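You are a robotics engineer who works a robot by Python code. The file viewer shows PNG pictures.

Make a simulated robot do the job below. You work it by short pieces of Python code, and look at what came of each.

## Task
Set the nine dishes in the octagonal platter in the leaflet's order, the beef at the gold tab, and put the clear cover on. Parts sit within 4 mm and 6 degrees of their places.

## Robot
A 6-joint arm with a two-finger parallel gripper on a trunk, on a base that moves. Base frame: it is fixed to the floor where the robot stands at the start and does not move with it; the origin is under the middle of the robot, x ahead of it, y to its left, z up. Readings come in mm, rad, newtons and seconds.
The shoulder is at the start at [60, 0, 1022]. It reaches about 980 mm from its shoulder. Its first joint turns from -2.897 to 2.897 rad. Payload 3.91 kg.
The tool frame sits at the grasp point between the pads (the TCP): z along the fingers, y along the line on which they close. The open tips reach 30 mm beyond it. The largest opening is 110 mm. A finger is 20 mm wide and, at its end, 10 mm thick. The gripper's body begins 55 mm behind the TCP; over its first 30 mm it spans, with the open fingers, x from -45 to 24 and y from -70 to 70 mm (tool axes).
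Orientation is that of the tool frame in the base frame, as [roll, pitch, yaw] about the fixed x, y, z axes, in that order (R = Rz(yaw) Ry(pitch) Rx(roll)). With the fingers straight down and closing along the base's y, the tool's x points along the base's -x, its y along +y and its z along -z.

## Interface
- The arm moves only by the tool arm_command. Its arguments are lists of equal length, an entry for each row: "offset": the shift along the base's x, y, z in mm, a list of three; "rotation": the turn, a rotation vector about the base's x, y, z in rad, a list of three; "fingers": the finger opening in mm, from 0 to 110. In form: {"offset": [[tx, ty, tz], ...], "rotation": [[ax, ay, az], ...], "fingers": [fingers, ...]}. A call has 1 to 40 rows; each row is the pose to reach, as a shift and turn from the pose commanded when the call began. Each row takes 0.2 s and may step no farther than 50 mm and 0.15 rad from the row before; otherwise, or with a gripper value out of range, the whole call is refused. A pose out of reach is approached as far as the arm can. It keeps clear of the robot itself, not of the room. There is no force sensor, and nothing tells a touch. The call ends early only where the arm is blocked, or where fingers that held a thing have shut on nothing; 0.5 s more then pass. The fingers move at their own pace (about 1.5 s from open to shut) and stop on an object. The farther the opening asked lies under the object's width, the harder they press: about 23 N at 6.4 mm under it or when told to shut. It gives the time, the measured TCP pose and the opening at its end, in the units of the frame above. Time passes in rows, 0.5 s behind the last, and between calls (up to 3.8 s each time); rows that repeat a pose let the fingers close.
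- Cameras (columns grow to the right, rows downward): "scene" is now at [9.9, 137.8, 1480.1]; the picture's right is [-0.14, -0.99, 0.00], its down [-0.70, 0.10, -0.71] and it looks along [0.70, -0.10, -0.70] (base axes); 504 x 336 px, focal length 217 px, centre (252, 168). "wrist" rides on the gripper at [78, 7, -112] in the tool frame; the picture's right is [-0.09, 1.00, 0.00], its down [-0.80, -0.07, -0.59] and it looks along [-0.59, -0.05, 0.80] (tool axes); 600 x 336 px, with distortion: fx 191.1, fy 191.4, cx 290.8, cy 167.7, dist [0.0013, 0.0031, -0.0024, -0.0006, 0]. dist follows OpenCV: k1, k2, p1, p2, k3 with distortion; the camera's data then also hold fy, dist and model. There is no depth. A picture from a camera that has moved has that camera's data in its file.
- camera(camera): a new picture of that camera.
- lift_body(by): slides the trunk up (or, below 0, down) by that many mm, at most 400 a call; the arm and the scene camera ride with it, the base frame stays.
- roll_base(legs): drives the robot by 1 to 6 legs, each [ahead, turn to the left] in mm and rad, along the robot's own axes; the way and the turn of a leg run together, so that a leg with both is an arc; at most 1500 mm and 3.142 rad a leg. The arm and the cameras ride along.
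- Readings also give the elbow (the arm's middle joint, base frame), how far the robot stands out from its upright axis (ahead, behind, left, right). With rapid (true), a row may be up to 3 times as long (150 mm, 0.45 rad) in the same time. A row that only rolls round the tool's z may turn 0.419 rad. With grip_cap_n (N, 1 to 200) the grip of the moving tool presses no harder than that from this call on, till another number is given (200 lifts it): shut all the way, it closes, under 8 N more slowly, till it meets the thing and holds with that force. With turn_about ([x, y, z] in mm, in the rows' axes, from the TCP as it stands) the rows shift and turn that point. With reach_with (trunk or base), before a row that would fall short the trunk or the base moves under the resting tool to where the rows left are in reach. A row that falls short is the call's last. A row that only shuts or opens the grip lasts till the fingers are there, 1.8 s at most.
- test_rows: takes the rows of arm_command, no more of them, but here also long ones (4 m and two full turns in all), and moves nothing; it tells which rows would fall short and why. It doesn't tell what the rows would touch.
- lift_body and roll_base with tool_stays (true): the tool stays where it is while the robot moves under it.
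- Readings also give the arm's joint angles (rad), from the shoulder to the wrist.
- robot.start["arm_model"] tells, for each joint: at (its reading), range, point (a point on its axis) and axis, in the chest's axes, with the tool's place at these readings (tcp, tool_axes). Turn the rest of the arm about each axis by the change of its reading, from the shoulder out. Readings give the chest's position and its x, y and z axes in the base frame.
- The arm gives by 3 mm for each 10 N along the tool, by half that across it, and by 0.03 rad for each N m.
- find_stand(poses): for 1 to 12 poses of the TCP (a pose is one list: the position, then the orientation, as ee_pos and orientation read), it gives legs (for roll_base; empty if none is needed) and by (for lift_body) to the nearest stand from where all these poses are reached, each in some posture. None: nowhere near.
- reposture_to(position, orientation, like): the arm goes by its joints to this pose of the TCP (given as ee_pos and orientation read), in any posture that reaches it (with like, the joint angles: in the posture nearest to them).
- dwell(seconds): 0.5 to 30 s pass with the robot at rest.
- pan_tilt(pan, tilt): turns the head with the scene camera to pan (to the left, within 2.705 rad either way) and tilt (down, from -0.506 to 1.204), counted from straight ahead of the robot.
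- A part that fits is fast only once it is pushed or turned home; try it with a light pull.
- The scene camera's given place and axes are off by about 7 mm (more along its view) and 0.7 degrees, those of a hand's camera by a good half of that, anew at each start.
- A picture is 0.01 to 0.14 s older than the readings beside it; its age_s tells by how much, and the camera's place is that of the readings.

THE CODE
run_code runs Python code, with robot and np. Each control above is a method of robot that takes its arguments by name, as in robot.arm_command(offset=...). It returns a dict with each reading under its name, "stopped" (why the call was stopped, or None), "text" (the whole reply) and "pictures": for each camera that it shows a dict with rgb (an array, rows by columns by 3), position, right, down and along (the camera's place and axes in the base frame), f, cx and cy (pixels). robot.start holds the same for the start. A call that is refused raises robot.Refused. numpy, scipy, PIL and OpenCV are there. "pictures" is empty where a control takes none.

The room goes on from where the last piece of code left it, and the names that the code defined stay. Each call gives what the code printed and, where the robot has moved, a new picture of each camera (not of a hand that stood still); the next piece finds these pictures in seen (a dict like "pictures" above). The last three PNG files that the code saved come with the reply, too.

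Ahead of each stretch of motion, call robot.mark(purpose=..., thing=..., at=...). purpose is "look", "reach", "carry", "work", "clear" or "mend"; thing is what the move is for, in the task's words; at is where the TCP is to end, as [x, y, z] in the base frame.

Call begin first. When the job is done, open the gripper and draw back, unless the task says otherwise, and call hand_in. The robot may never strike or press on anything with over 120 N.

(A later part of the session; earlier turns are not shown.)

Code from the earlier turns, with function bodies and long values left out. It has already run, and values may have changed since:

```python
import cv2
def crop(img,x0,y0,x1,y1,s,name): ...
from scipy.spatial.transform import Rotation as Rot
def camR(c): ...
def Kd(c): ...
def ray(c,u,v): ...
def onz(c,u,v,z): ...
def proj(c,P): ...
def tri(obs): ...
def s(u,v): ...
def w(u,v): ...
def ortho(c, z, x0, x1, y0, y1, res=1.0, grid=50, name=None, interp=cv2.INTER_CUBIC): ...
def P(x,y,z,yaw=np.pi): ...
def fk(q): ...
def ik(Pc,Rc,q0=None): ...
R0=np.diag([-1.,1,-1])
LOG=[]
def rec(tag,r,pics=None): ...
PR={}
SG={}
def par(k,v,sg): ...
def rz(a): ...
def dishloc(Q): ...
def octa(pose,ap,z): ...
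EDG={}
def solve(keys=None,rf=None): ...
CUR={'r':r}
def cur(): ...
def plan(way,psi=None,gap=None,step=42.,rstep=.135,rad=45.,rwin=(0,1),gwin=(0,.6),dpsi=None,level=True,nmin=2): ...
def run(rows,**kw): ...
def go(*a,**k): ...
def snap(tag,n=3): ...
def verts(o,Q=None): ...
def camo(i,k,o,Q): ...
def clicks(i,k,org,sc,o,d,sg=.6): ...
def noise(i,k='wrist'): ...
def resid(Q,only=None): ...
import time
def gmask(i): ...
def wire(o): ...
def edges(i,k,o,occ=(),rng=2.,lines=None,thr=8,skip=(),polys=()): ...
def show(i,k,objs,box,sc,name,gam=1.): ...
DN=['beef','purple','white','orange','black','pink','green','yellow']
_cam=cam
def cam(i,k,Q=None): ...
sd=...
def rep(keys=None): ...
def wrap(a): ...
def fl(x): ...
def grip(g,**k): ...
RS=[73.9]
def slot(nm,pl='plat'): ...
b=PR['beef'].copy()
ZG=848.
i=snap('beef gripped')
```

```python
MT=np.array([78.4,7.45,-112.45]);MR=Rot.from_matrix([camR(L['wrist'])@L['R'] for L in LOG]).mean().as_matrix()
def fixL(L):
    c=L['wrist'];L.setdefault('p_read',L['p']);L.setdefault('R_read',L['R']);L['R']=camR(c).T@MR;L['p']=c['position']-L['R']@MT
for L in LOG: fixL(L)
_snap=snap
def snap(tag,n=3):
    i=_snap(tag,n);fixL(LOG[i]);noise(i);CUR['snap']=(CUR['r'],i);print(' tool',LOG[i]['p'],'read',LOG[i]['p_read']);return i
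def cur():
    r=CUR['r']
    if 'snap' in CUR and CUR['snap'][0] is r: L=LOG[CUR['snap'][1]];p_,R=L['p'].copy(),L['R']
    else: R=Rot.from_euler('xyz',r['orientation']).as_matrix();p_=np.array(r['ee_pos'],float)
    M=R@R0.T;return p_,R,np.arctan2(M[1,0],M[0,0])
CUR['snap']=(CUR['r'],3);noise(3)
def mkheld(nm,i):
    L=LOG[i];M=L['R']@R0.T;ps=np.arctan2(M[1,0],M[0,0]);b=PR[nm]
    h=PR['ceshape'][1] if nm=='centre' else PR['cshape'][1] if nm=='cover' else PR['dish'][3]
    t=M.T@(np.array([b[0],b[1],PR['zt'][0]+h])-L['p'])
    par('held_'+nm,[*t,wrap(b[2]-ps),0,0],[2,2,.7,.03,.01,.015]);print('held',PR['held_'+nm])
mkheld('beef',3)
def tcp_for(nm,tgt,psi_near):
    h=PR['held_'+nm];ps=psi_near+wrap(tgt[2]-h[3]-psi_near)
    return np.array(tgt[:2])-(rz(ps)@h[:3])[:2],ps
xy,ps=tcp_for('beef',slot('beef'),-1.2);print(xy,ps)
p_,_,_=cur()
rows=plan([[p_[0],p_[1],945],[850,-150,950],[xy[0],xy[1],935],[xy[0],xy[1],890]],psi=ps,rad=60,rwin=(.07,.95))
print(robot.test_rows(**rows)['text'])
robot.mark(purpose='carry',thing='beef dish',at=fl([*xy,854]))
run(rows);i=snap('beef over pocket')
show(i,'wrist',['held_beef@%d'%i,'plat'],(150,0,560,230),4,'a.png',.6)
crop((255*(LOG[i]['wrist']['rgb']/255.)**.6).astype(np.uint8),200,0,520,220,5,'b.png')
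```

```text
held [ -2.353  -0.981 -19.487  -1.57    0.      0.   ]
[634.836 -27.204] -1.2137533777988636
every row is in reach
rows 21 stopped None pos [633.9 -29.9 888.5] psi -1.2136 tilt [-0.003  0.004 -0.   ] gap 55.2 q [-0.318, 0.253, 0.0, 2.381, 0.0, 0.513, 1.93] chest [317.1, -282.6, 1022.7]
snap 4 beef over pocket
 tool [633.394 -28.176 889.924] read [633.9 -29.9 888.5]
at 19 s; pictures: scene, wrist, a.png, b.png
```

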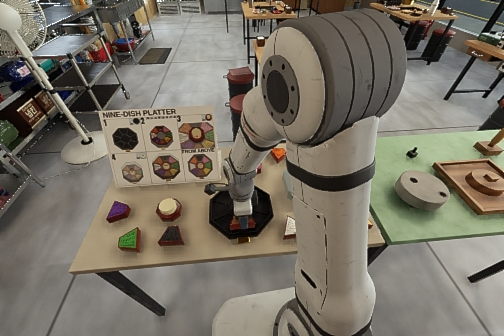

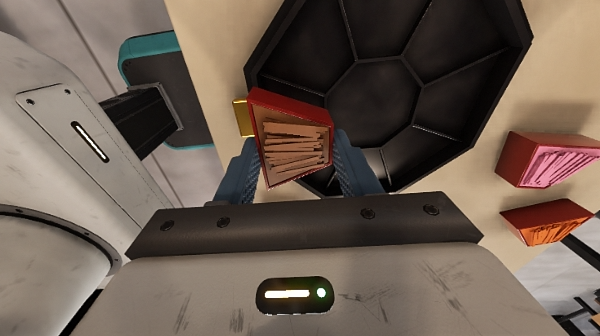

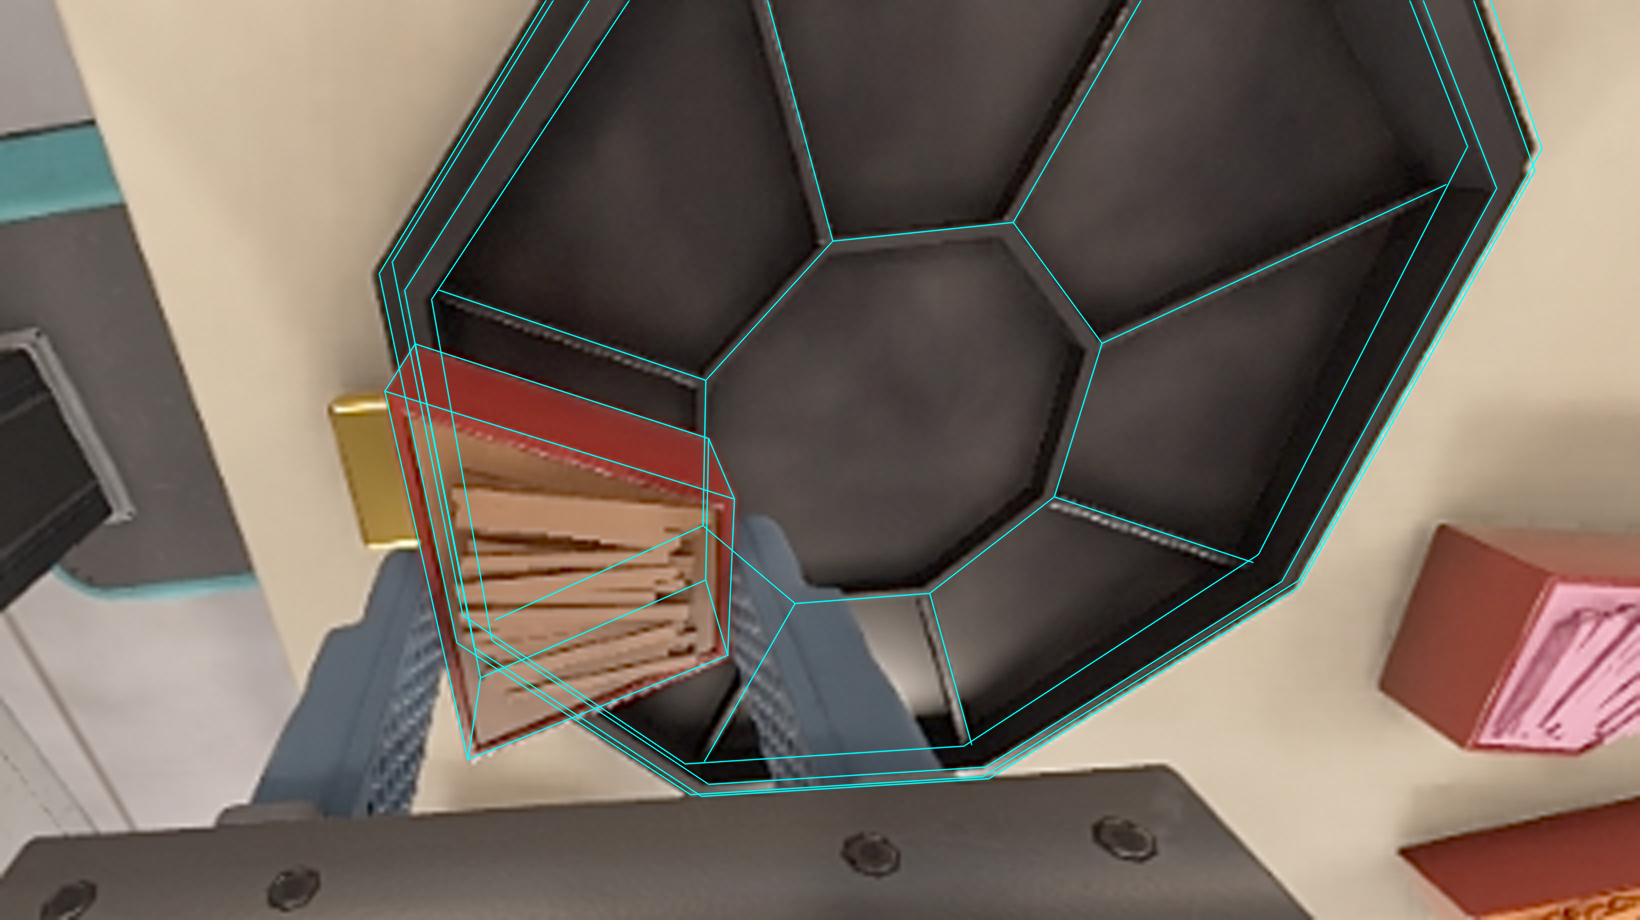

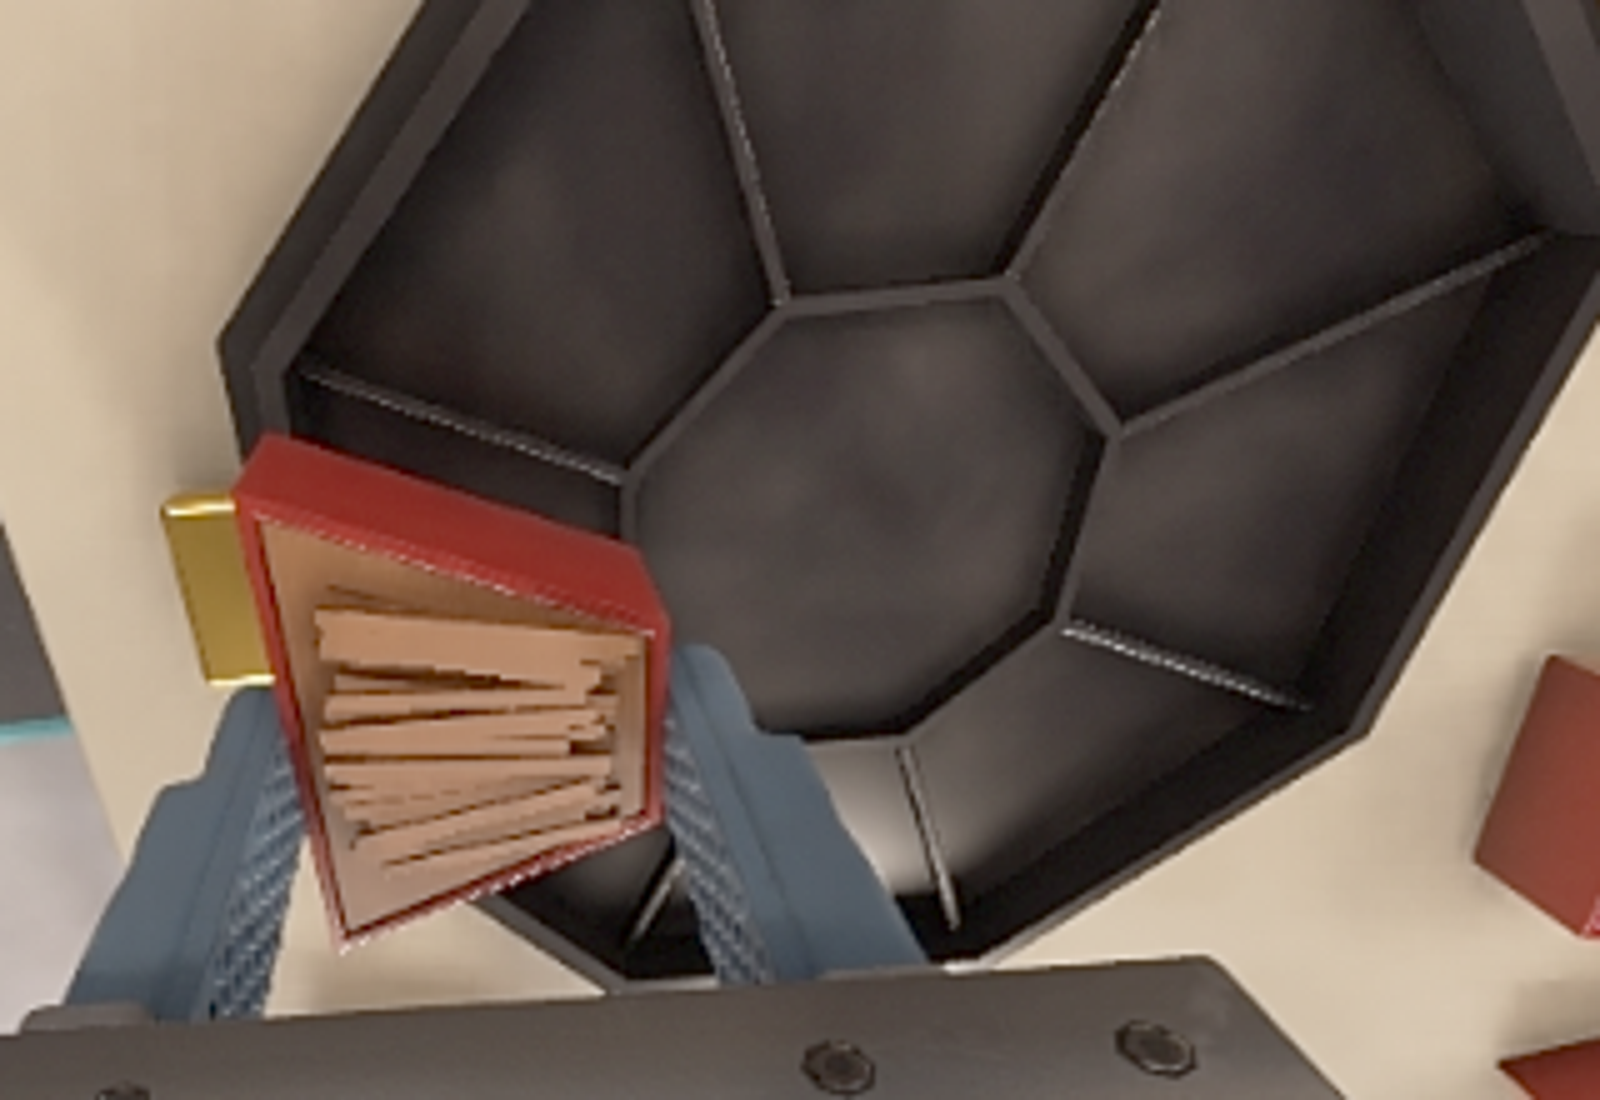

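```python
G=(4,'wrist',(200,0),5)
clicks(*G,'plat',{39:(628,478),38:(783,307),37:(1008,287),36:(1116,435),35:(1063,627),34:(906,740),15:(285,378),7:(252,366),12:(1597,190),31:(218,342)},.4)
clicks(*G,'plat',{44:(1548,235),43:(1305,707),42:(955,927),41:(632,942),47:(300,368)},.9)
sd=solve(['m_wrist','plat','pshape','n_wrist4'])
for it in range(2):
    edges(4,'wrist','plat',occ=['held_beef@4'],lines=[(14,15),(6,7),(12,13),(51,52)],thr=3,rng=1.5)
    edges(4,'wrist','held_beef@4');edges(4,'wrist','pink',rng=3);edges(4,'wrist','orange',rng=3)
    edges(3,'wrist','pink');edges(3,'wrist','orange')
    sd=solve()
rep();print(PR['n_wrist4'],PR['n_wrist3'],PR['n_wrist2'],PR['n_wrist1'])
show(4,'wrist',['held_beef@4','plat','pink','orange'],(220,0,600,250),4,'a.png',.6)
```

```text
rms 0.887664691867316 1342
rms 0.9234832381612514 1743
rms 0.9256785790908497 1752
m_scene [ 4.933 -3.559 -2.245 -0.018  0.008  0.014  0.739 -0.103  0.001  0.   ] +- [1.332 1.132 2.622 0.002 0.002 0.001 0.386 0.506 0.003 0.001]
m_wrist [-3.269 -1.759  9.419  0.009  0.     0.001  0.458 -1.026 -0.002  0.002] +- [0.33  0.307 0.687 0.002 0.002 0.001 0.389 0.357 0.003 0.001]
zt [799.261] +- [0.602]
dish [32.643 78.835 55.686 29.635] +- [0.214 0.196 0.148 0.151]
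plat [701.653   1.244   3.498] +- [0.322 0.316 0.001]
pshape [113.641  15.487 106.916 102.043  23.109  43.632  12.523   6.214] +- [0.157 0.282 0.192 0.171 0.272 0.16  0.344 0.615]
cover [ 877.732 -245.553    3.507] +- [0.542 0.389 0.005]
cshape [112.475  46.915  74.164  15.   ] +- [ 0.289  0.692  3.224 20.   ]
centre [631.817 250.718   3.42 ] +- [1.967 2.029 0.044]
ceshape [41.458 30.    28.    41.312] +- [ 1.882 10.    10.     3.984]
beef [1091.706 -274.843   -0.514] +- [0.336 0.368 0.004]
orange [1020.295  -89.016    2.23 ] +- [0.3   0.356 0.005]
pink [909.807  -1.809   1.771] +- [0.312 0.303 0.003]
white [ 659.823 -196.347    1.559] +- [0.37  0.372 0.005]
yellow [ 748.367 -408.927   -1.   ] +- [0.515 0.43  0.009]
purple [580.222 418.52    1.864] +- [0.74  0.713 0.008]
green [487.619 313.11   -1.017] +- [0.64  0.643 0.005]
black [540.464 187.108  -2.842] +- [0.528 0.526 0.006]
fing [ 9.402 30.49  -0.014] +- [0.132 0.371 0.193]
bias [-0.186 -0.107] +- [0.025 0.056]
held_beef [ -2.348  -0.068 -17.98   -1.575   0.002   0.015] +- [0.349 0.18  0.527 0.004 0.007 0.01 ]
[ 0.11   0.219 -0.103  0.001  0.    -0.   ] [-0.176 -0.011 -0.036  0.     0.     0.001] [-0.138 -0.149 -0.323 -0.     0.     0.001] [ 0.046 -0.056  0.445 -0.    -0.001 -0.   ]
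at 19 s; pictures: a.png
```

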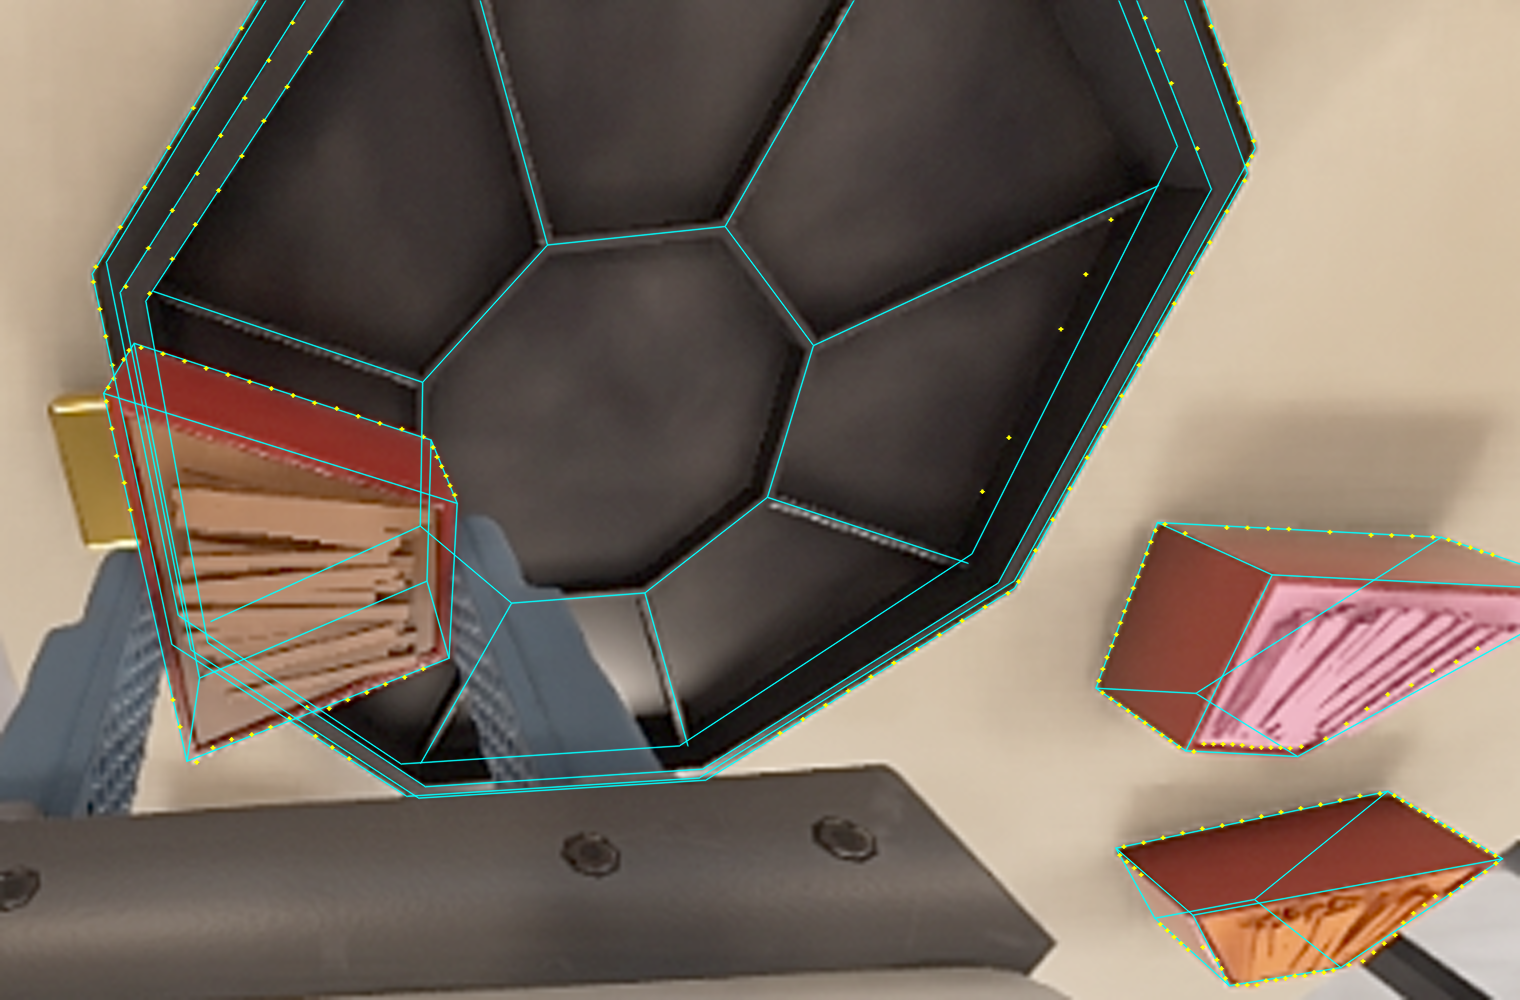

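```python
RS[0]=73.5
def heldpose(nm,i):
    # world pose of the held thing as this picture sees it against the platter
    X=verts(f'held_{nm}@{i}');n=PR[f'n_wrist{i}'];c0=camo(i,'wrist','held',PR)['position']
    X=(X-c0)@Rot.from_rotvec(n[3:]).as_matrix().T+c0+n[:3]
    if len(X)==8: B=X[4:];a=B[1]+B[2]-B[0]-B[3]
    else: B=X[8:16];a=B[0]+B[7]-B[3]-B[4]
    return np.r_[B.mean(0),np.arctan2(a[1],a[0])]
def err(nm,i,pl='plat'):
    h=heldpose(nm,i);t=slot(nm,pl);e=rz(t[2]).T@np.r_[h[:2]-t[:2],0]
    print('err radial %.2f tang %.2f yaw %.4f bottom above table %.2f'%(e[0],e[1],wrap(h[3]-t[2]),h[2]-PR['zt'][0]));return t[:2]-h[:2],wrap(t[2]-h[3]),t
d,da,t=err('beef',4);p_,_,ps=cur()
xy=p_[:2]+d-0.7*np.array([np.cos(t[2]),np.sin(t[2])])
go([[*xy,880],[*xy,865]],dpsi=da,step=12,rad=4,rwin=(0,.4));i=snap('beef in rim')
def fit_place(nm,i,others=(),pl='plat'):
    h=f'held_{nm}@{i}'
    for it in range(2):
        edges(i,'wrist',pl,occ=[h]+list(others),rng=2.5-it);edges(i,'wrist',h,rng=2.5-it)
        solve([f'n_wrist{i}','held_'+nm],lambda Q:resid(Q,lambda j,k,o:j==i or o.startswith('held_'+nm)))
    print('n',PR[f'n_wrist{i}'],'held',PR['held_'+nm])
    show(i,'wrist',[h,pl]+list(others),(100,0,500,220),4,'a.png',.6)
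    return err(nm,i,pl)
fit_place('beef',i)
```

```text
err radial 0.62 tang 0.66 yaw -0.0031 bottom above table 42.88
rows 4 stopped None pos [636.7 -26.1 864.9] psi -1.2116 tilt [-0.003  0.004 -0.   ] gap 55.2 q [-0.323, 0.319, 0.0, 2.384, 0.0, 0.44, 1.934] chest [317.3, -282.3, 1022.6]
snap 5 beef in rim
 tool [634.724 -26.088 865.192] read [636.7 -26.1 864.9]
rms 1.0083774512866912 138
rms 0.8796802317220221 141
n [ 0.018  1.238  0.315  0.002 -0.     0.001] held [ -2.449  -0.031 -17.67   -1.574   0.002   0.012]
err radial -1.80 tang -1.83 yaw 0.0007 bottom above table 18.81
at 20 s; pictures: scene, wrist, a.png
```

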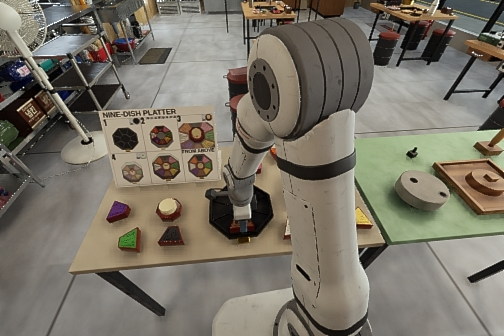

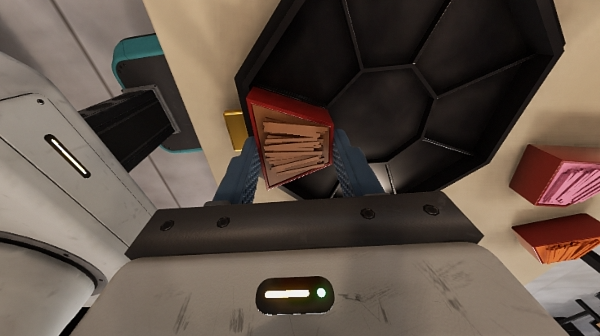

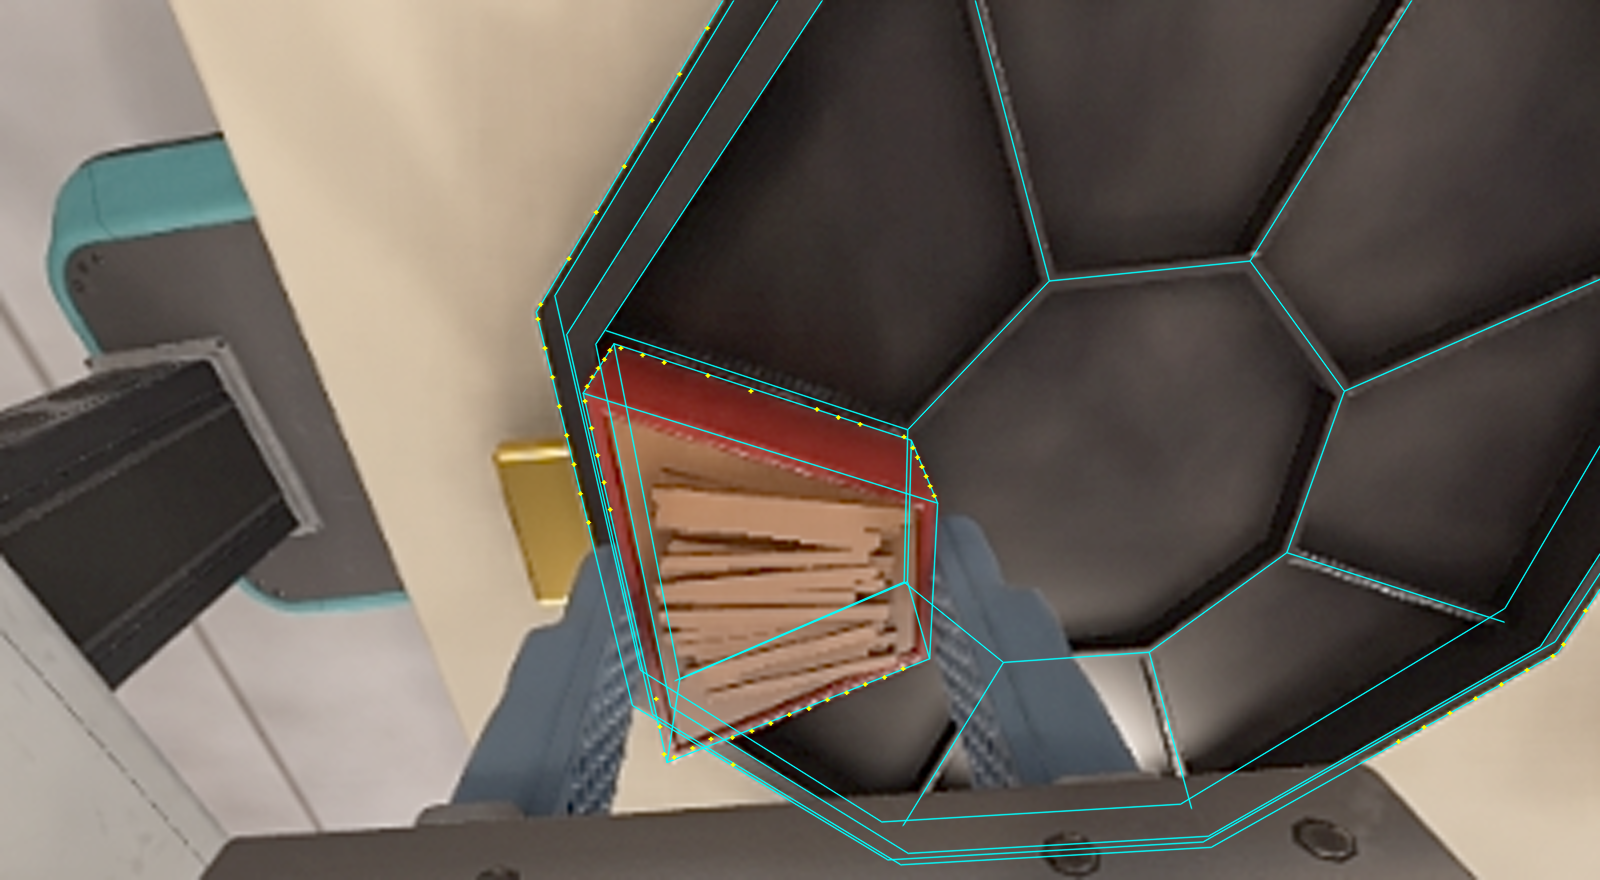

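```python
for k in PR:
    if k.startswith('n_'): SG[k]=np.array([.8,.8,.8,.0015,.0015,.0015])
def noise(i,k='wrist'):
    if f'n_{k}{i}' not in PR: par(f'n_{k}{i}',np.zeros(6),[.8,.8,.8,.0015,.0015,.0015])
par('thick',[2.5,2],1)
_verts2=verts
def verts(o,Q=None):
    Q=Q or PR;X=_verts2(o,Q)
    if o.startswith('plat'):
        s_=Q['pshape'];ps=Q[o];z=Q['zt'][0]+s_[6];t1,t2=Q['thick'];an=ps[2]+(np.arange(8)+.5)*np.pi/4;T=np.c_[-np.sin(an),np.cos(an),0*an]*t2/2
        X=np.r_[X,octa(ps,s_[5]-t1/2,z),octa(ps,s_[5]+t1/2,z),X[32:40]+T,X[40:48]+T,X[32:40]-T,X[40:48]-T]
    return X
def inner_lines(i,pl='plat'):
    # top edges whose dark side face is seen
    c=cam(i,'wrist');X=verts(pl);ctr=np.r_[PR[pl][:2],0];out=[]
    for k in range(8):
        k2=(k+1)%8
        for a,b,n,h in[(64+k,64+k2,X[64+k]+X[64+k2]-X[72+k]-X[72+k2],6),(72+k,72+k2,X[72+k]+X[72+k2]-X[64+k]-X[64+k2],6),(80+k,88+k,X[80+k]-X[96+k],6),(96+k,104+k,X[96+k]-X[80+k],6),(8+k,8+k2,X[8+k]+X[8+k2]-X[k]-X[k2],15),(k,k2,X[k]+X[k2]-X[8+k]-X[8+k2],7)]:
            n=n/np.linalg.norm(n);v=c['position']-(X[a]+X[b])/2
            if n@v/v[2]*h>1.5: out.append((a,b,n))
    return out
def edges_in(i,pl='plat',occ=(),rng=1.5):
    c=cam(i,'wrist');X=verts(pl);V=proj(c,X);img=LOG[i]['wrist']['rgb'].astype(np.float32).mean(2);m=gmask(i)
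    for q in occ:
        cq=camo(i,'wrist',q,PR);cv2.fillConvexPoly(m,cv2.convexHull(np.round(proj(cq,verts(q))).astype(np.int32)),1)
    m=cv2.dilate(m,np.ones((5,5),np.uint8));R_=[];ss=np.arange(-rng-.5,rng+.51,.125)
    for a,b,n in inner_lines(i,pl):
        d=V[b]-V[a];l=np.linalg.norm(d);d/=l;nn=np.array([d[1],-d[0]])
        if nn@(proj(c,X[a]+n)[0]-V[a])>0: nn=-nn
        rows=[]
        for t in np.linspace(.15*l,.8*l,8):
            q=V[a]+t*d
            if not(4<q[0]<595 and 4<q[1]<331) or m[int(round(q[1])),int(round(q[0]))]: continue
            G=q+ss[:,None,None]*nn+np.linspace(-1.5,1.5,5)[None,:,None]*d
            pr=cv2.remap(img,G[...,0].astype(np.float32),G[...,1].astype(np.float32),cv2.INTER_CUBIC).mean(1);g=pr[8:]-pr[:-8];j=g.argmax()
            if g[j]<4 or j in(0,len(g)-1):continue
            w_=np.clip(g-.7*g[j],0,None)*(np.abs(np.arange(len(g))-j)<8)
            rows.append((a,b,*(q+nn*(w_@ss[4:-4])/w_.sum()),.4,0))
        R_+=rows
    if R_:
        R_=np.array(R_);new=(R_[:,0].astype(int),R_[:,1].astype(int),R_[:,2:4],R_[:,4],R_[:,5])
        EDG[i,'wrist',pl]=tuple(np.concatenate([a,b]) for a,b in zip(EDG[i,'wrist',pl],new)) if (i,'wrist',pl) in EDG else new
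for it in range(2):
    for i in(4,5):
        edges(i,'wrist','plat',occ=[f'held_beef@{i}'],rng=1.5);edges_in(i,occ=[f'held_beef@{i}'])
        edges(i,'wrist','pink',skip=[(0,1),(1,2),(2,3),(3,0)]);edges(i,'wrist','orange')
    sd=solve()
rep(['m_wrist','zt','dish','plat','pshape','thick','held_beef','bias','fing'])
for i in range(6):print(i,PR[f'n_wrist{i}'],sd[f'n_wrist{i}'],LOG[i]['p_read']-LOG[i]['p'])
err('beef',4);err('beef',5)
show(5,'wrist',['held_beef@5','plat','pink','orange'],(220,0,600,260),4,'a.png',.6)
for L in LOG[1:]: print(L['tag'],LOG[1]['cax'].T@fk(L['q'])[0]+LOG[1]['chest'],L['p'],L['p_read'])
```

```text
rms 0.8420398449006273 1996
rms 0.8466347150683444 2002
m_wrist [-2.857 -1.63  10.094  0.007 -0.003  0.001  0.359 -0.548 -0.004  0.002] +- [0.328 0.308 0.736 0.002 0.002 0.001 0.367 0.367 0.003 0.001]
zt [798.093] +- [0.703]
dish [32.764 78.501 55.619 30.028] +- [0.204 0.21  0.154 0.151]
plat [701.953   0.479   3.498] +- [0.501 0.476 0.002]
pshape [113.549  15.445 106.661 102.017  23.301  43.524  12.521   5.   ] +- [ 0.201  0.259  0.236  0.212  0.24   0.103  0.318 10.   ]
thick [1.882 1.592] +- [0.273 0.3  ]
held_beef [ -2.317  -0.002 -17.954  -1.574  -0.001   0.009] +- [0.346 0.168 0.538 0.003 0.006 0.008]
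bias [-0.197 -0.132] +- [0.024 0.054]
fing [ 9.362 30.499 -0.136] +- [0.133 0.372 0.205]
0 [ 0.469 -0.271  0.159  0.001 -0.    -0.001] [0.704 0.715 0.696 0.001 0.001 0.001] [ 0.591  0.175 -0.358]
1 [-0.108 -0.437  1.959 -0.001 -0.002  0.   ] [0.6   0.598 0.616 0.001 0.001 0.001] [ 0.481 -0.259 -0.365]
2 [-0.733 -0.217 -1.038  0.     0.     0.001] [0.574 0.584 0.478 0.001 0.001 0.001] [ 0.601 -1.101 -0.922]
3 [-0.622 -0.14  -0.327 -0.     0.001  0.001] [0.575 0.635 0.546 0.001 0.001 0.001] [ 1.134 -0.555 -0.146]
4 [ 0.527 -0.007 -0.676 -0.     0.     0.   ] [0.485 0.504 0.42  0.001 0.001 0.001] [ 0.506 -1.724 -1.424]
5 [ 0.448  0.955 -0.146  0.002 -0.    -0.   ] [0.487 0.509 0.429 0.001 0.001 0.001] [ 1.976 -0.012 -0.292]
err radial 0.37 tang 0.60 yaw -0.0013 bottom above table 43.18
err radial -1.95 tang -2.03 yaw -0.0005 bottom above table 18.82
stand [ 710.986 -453.491 1069.557] [ 710.619 -453.041 1068.365] [ 711.1 -453.3 1068. ]
above beef [1094.834 -274.072  917.797] [1094.399 -272.299  917.222] [1095.  -273.4  916.3]
beef gripped [1093.672 -274.06   848.259] [1092.966 -272.445  847.746] [1094.1 -273.   847.6]
beef over pocket [635.009 -30.019 890.579] [633.394 -28.176 889.924] [633.9 -29.9 888.5]
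beef in rim [636.78  -26.122 866.783] [634.724 -26.088 865.192] [636.7 -26.1 864.9]
at 20 s; pictures: a.png
```

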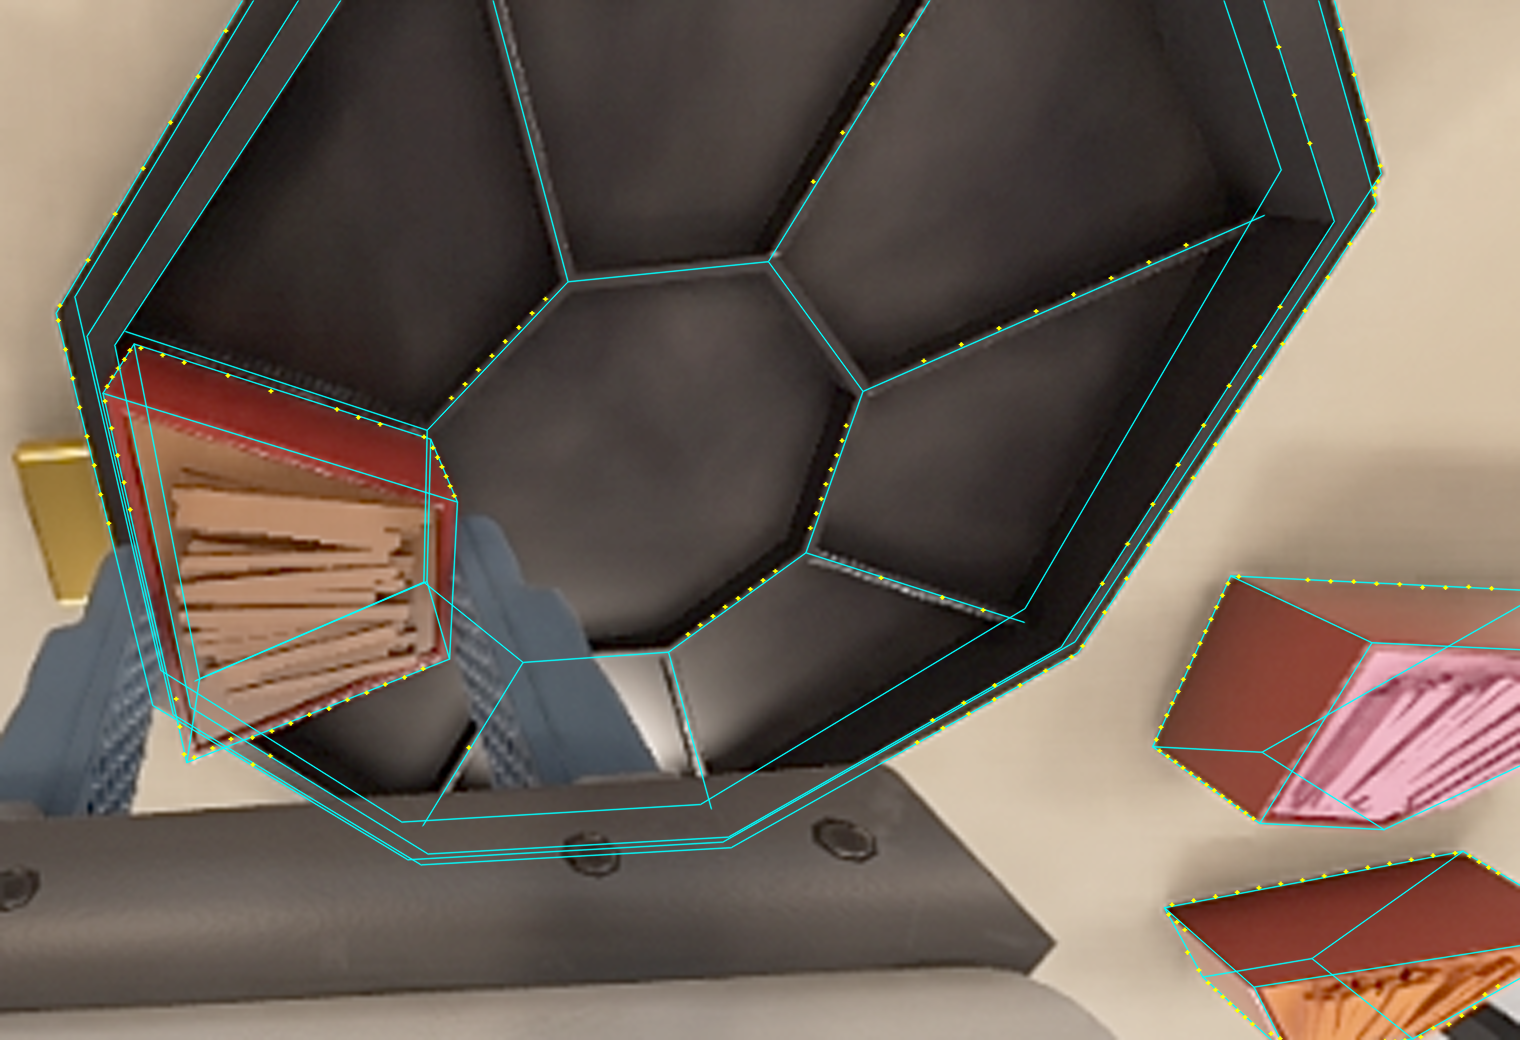

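```python
def fit_place(nm,i,others=(),pl='plat',box=(100,0,500,220)):
    h=f'held_{nm}@{i}'
    for it in range(3):
        edges(i,'wrist',pl,occ=[h]+list(others),rng=[3,1.5,1.5][it]);edges(i,'wrist',h,rng=[2.5,1.5,1.5][it])
        if it: edges_in(i,pl,occ=[h]+list(others))
        solve([f'n_wrist{i}','held_'+nm],lambda Q:resid(Q,lambda j,k,o:j==i or o.startswith('held_'+nm)))
    print('n',PR[f'n_wrist{i}'],'held',PR['held_'+nm])
    show(i,'wrist',[h,pl]+list(others),box,4,'a.png',.6)
    return err(nm,i,pl)
RS[0]=73.3
i=snap('beef in rim, at rest');fit_place('beef',i)
```

```text
snap 6 beef in rim, at rest
 tool [634.724 -26.088 865.192] read [636.7 -26.1 864.9]
rms 0.8188245366802385 182
rms 0.736125777767776 240
rms 0.7889617740766554 245
n [ 0.507  1.115 -0.167  0.001  0.     0.   ] held [ -2.385   0.026 -17.835  -1.573  -0.002   0.006]
err radial -1.80 tang -2.04 yaw 0.0006 bottom above table 18.97
at 20 s; pictures: a.png
```

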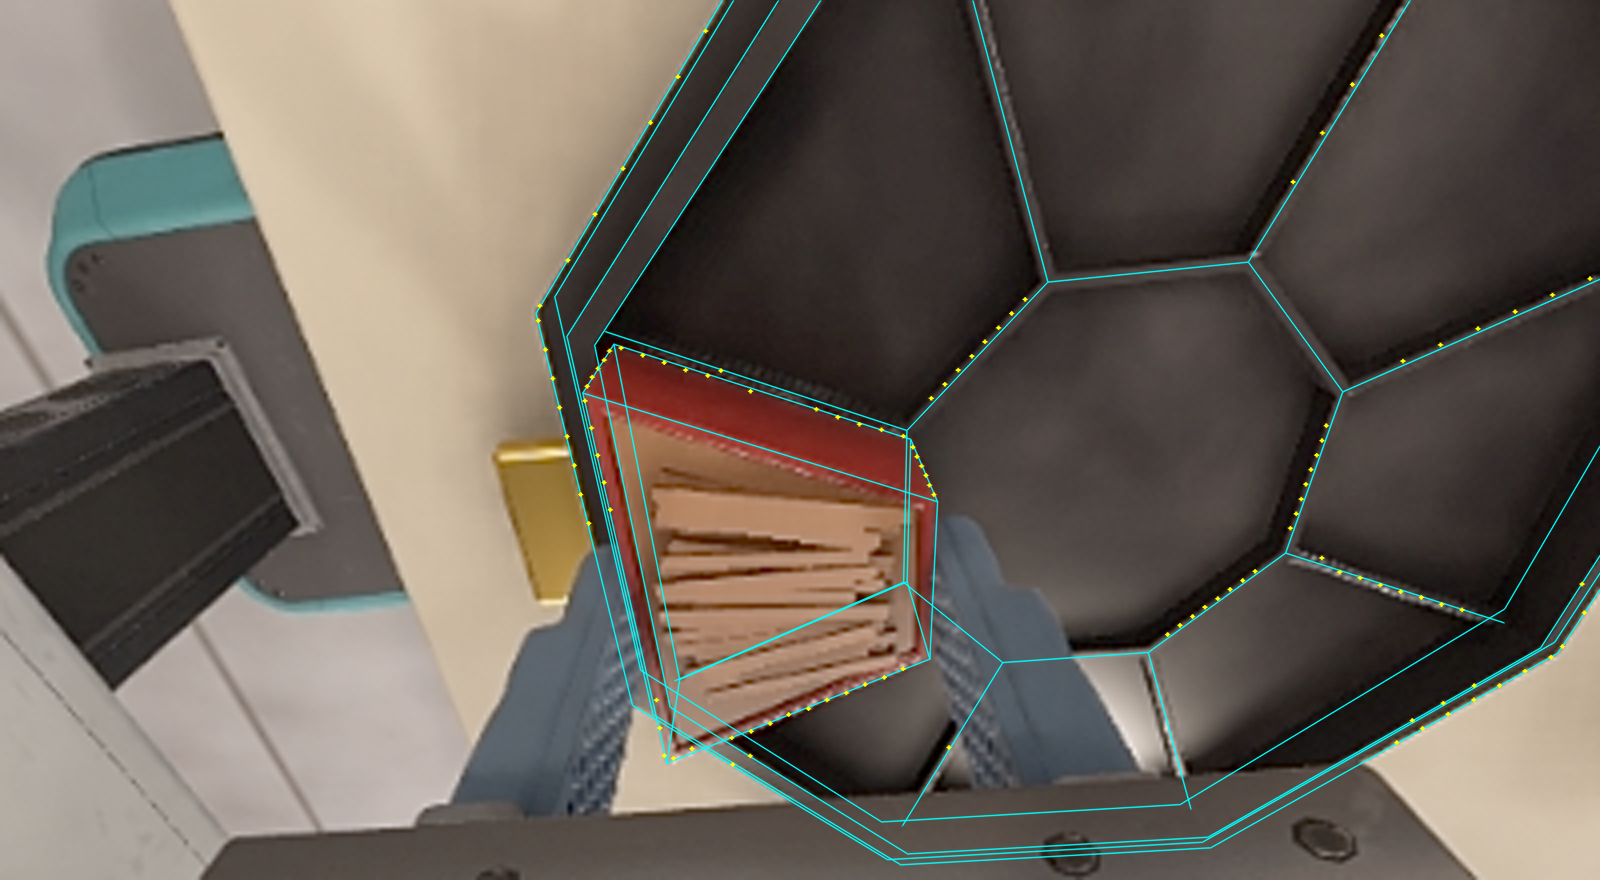

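```python
d,da,t=err('beef',6);p_,_,ps=cur()
go([[*(p_[:2]+.85*d),p_[2]-4.5]],dpsi=0,step=12,level=False);i=snap('beef over dividers');d,da,t=fit_place('beef',i)
```

```text
err radial -1.80 tang -2.04 yaw 0.0006 bottom above table 18.97
rows 2 stopped None pos [635.  -29.3 859.4] psi -1.2116 tilt [-0.003  0.004 -0.   ] gap 55.2 q [-0.318, 0.33, 0.0, 2.395, 0.0, 0.421, 1.93] chest [317.2, -282.3, 1022.6]
snap 7 beef over dividers
 tool [633.752 -29.305 859.654] read [635.  -29.3 859.4]
rms 0.8563999390826688 218
rms 0.7141347782598964 292
rms 0.7664373906885736 296
n [ 0.434  1.805 -0.051 -0.001 -0.    -0.001] held [ -2.4     0.028 -17.786  -1.573  -0.002   0.006]
err radial 0.14 tang 0.15 yaw -0.0001 bottom above table 13.73
at 21 s; pictures: scene, wrist, a.png
```

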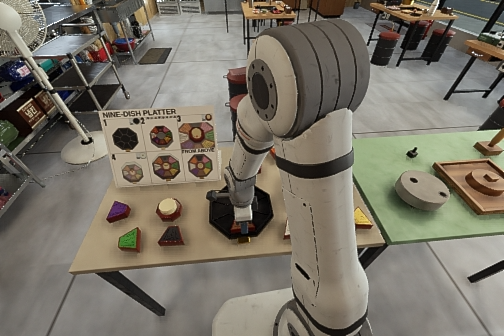

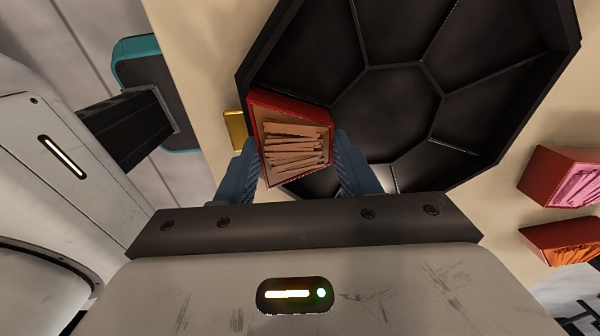

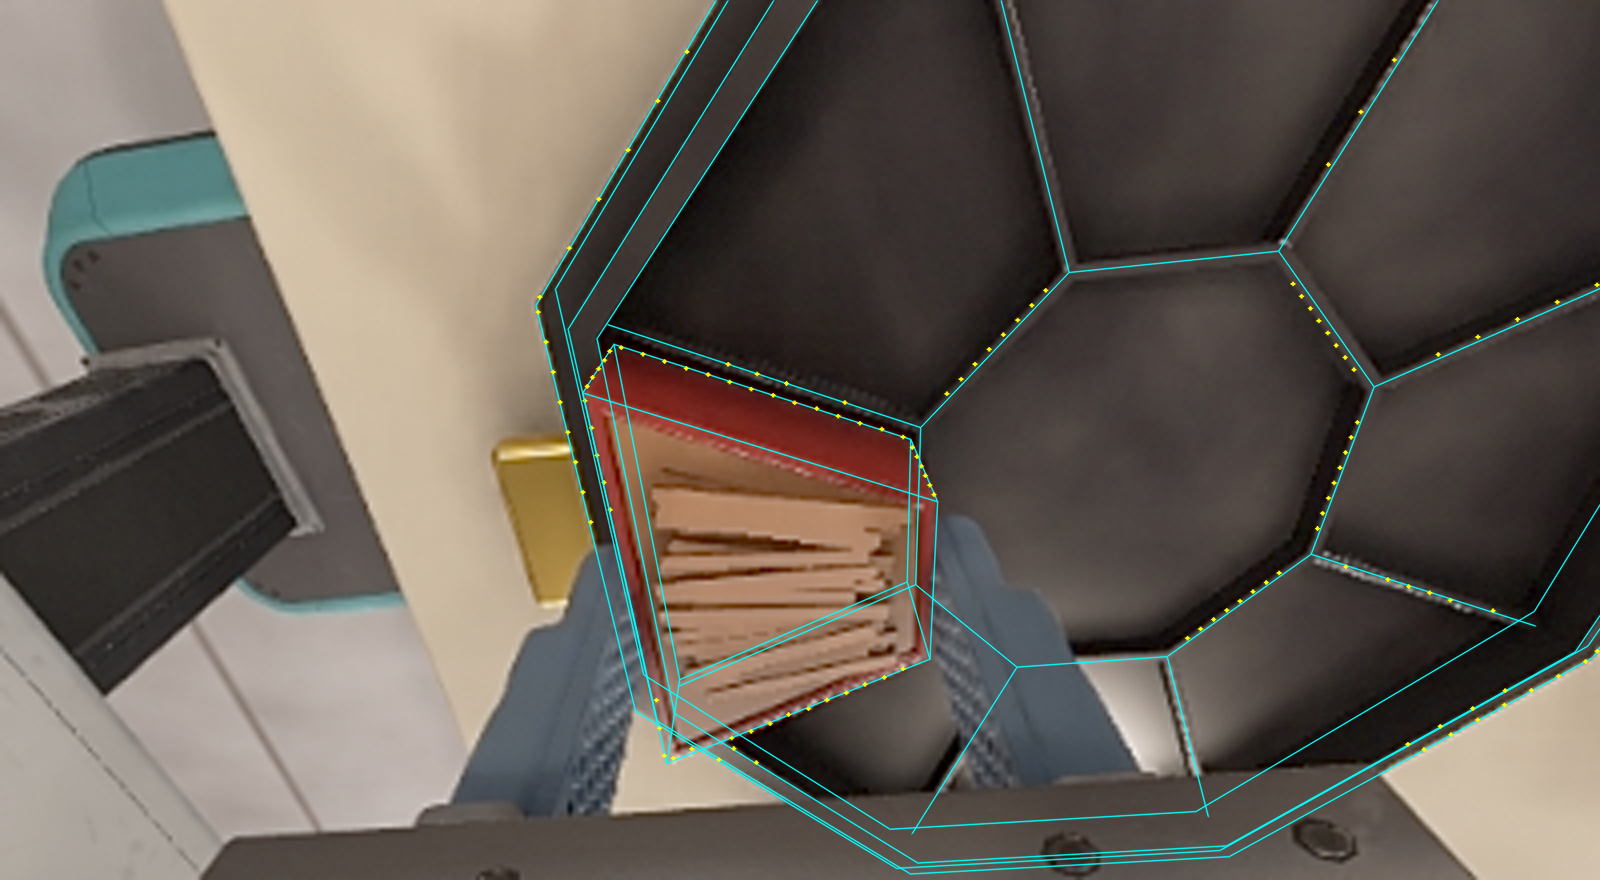

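```python
p_,_,ps=cur()
go([[*p_[:2],p_[2]-7.3]],dpsi=0,step=8,level=False);i=snap('beef seated');d,da,t=fit_place('beef',i)
```

```text
rows 3 stopped None pos [633.9 -28.9 855.3] psi -1.2116 tilt [-0.001  0.002  0.   ] gap 55.2 q [-0.319, 0.344, 0.0, 2.396, 0.002, 0.403, 1.93] chest [316.9, -282.7, 1022.8]
snap 8 beef seated
 tool [633.882 -27.882 855.458] read [633.9 -28.9 855.3]
rms 0.7755128717498115 267
rms 0.7675310457664971 333
rms 0.7705338701147831 332
n [-0.288  0.197 -0.437 -0.    -0.002 -0.   ] held [ -2.418   0.025 -17.73   -1.574  -0.      0.007]
err radial 0.49 tang 0.01 yaw 0.0007 bottom above table 9.21
at 22 s; pictures: scene, wrist, a.png
```

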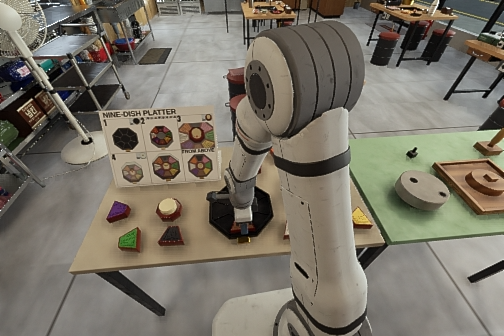

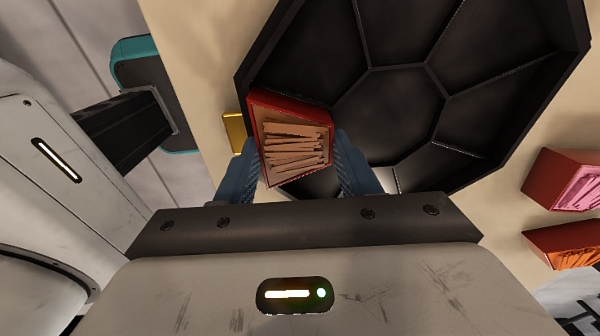

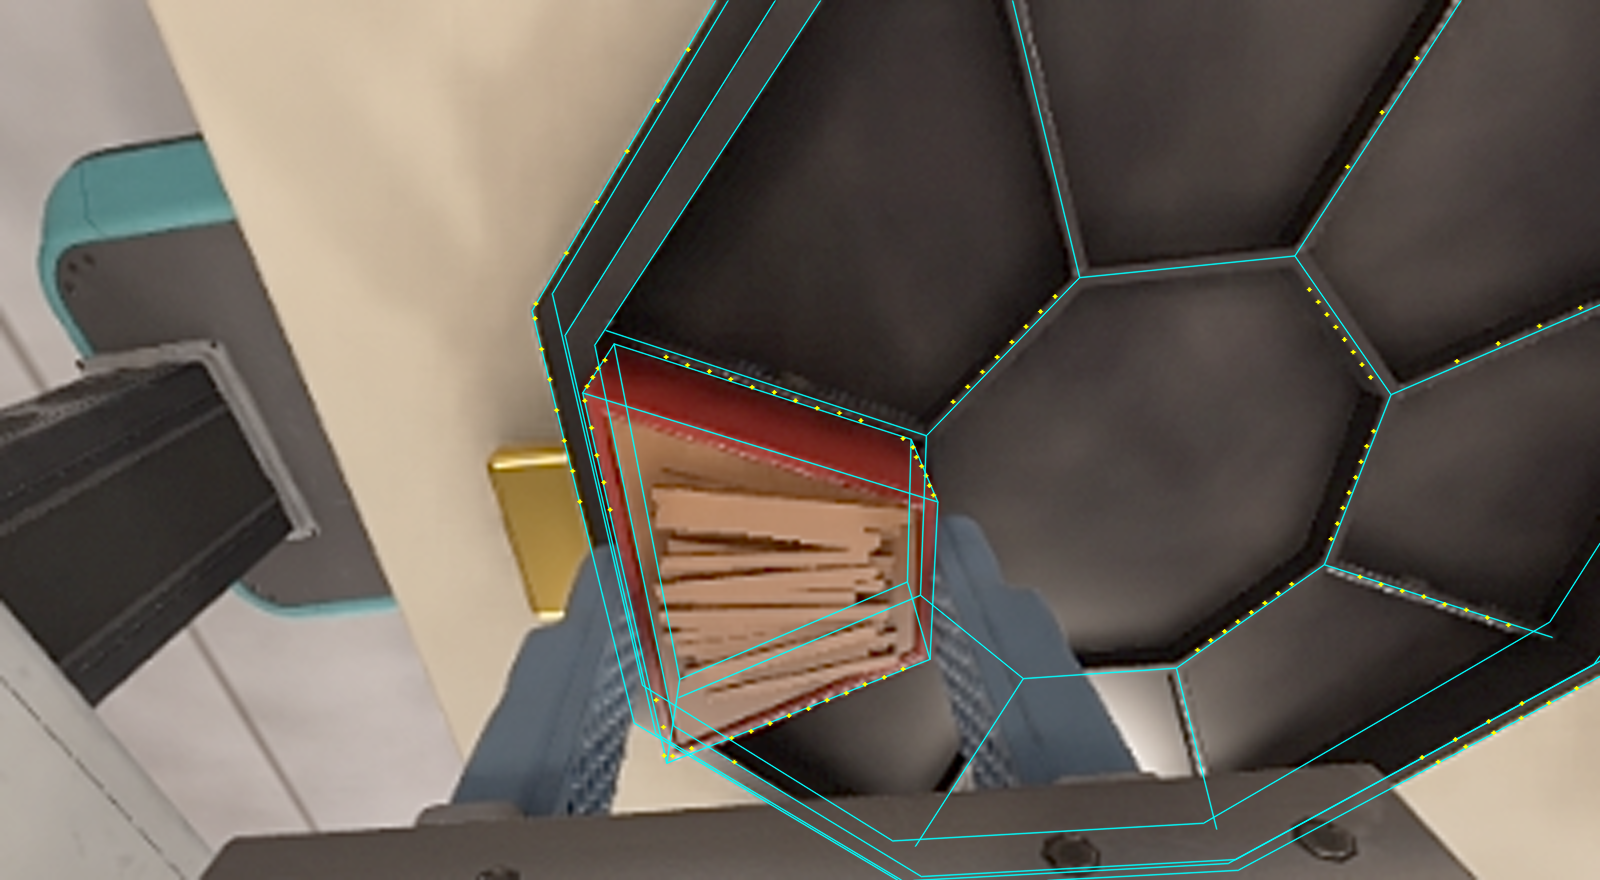

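```python
p_,_,ps=cur()
robot.mark(purpose='clear',thing='beef dish',at=fl([p_[0],p_[1],900]))
grip(65);i=snap('beef released')
def mkin(nm,z=8): par('in_'+nm,[*slot(nm),z],[2,2,.05,3])
mkin('beef')
for it in range(3):
    edges(i,'wrist','plat',occ=['in_beef'],rng=[3,1.5,1.5][it]);edges(i,'wrist','in_beef',rng=[3,1.5,1.5][it],skip=[(4,5)])
    if it: edges_in(i,occ=['in_beef'])
    sd=solve([f'n_wrist{i}','in_beef'],lambda Q:resid(Q,lambda j,k,o:j==i))
rep();print(slot('beef'),PR[f'n_wrist{i}'])
show(i,'wrist',['in_beef','plat'],(200,40,420,210),6,'a.png',.6)
```

```text
rows 1 stopped None pos [634.7 -27.9 853.5] psi -1.2116 tilt [-0.002  0.005  0.   ] gap 64.7 q [-0.318, 0.346, 0.0, 2.393, 0.003, 0.407, 1.927] chest [317.0, -282.6, 1022.7]
snap 9 beef released
 tool [634.341 -28.362 856.051] read [634.7 -27.9 853.5]
rms 1.4321291471610729 100
rms 0.8438167370235369 163
rms 0.812524036516117 163
in_beef [633.153 -25.414  -2.775   8.851] +- [0.117 0.177 0.005 0.282]
[633.256 -25.089  -2.785] [ 0.035  1.167 -1.134 -0.    -0.002  0.   ]
at 22 s; pictures: scene, wrist, a.png
```

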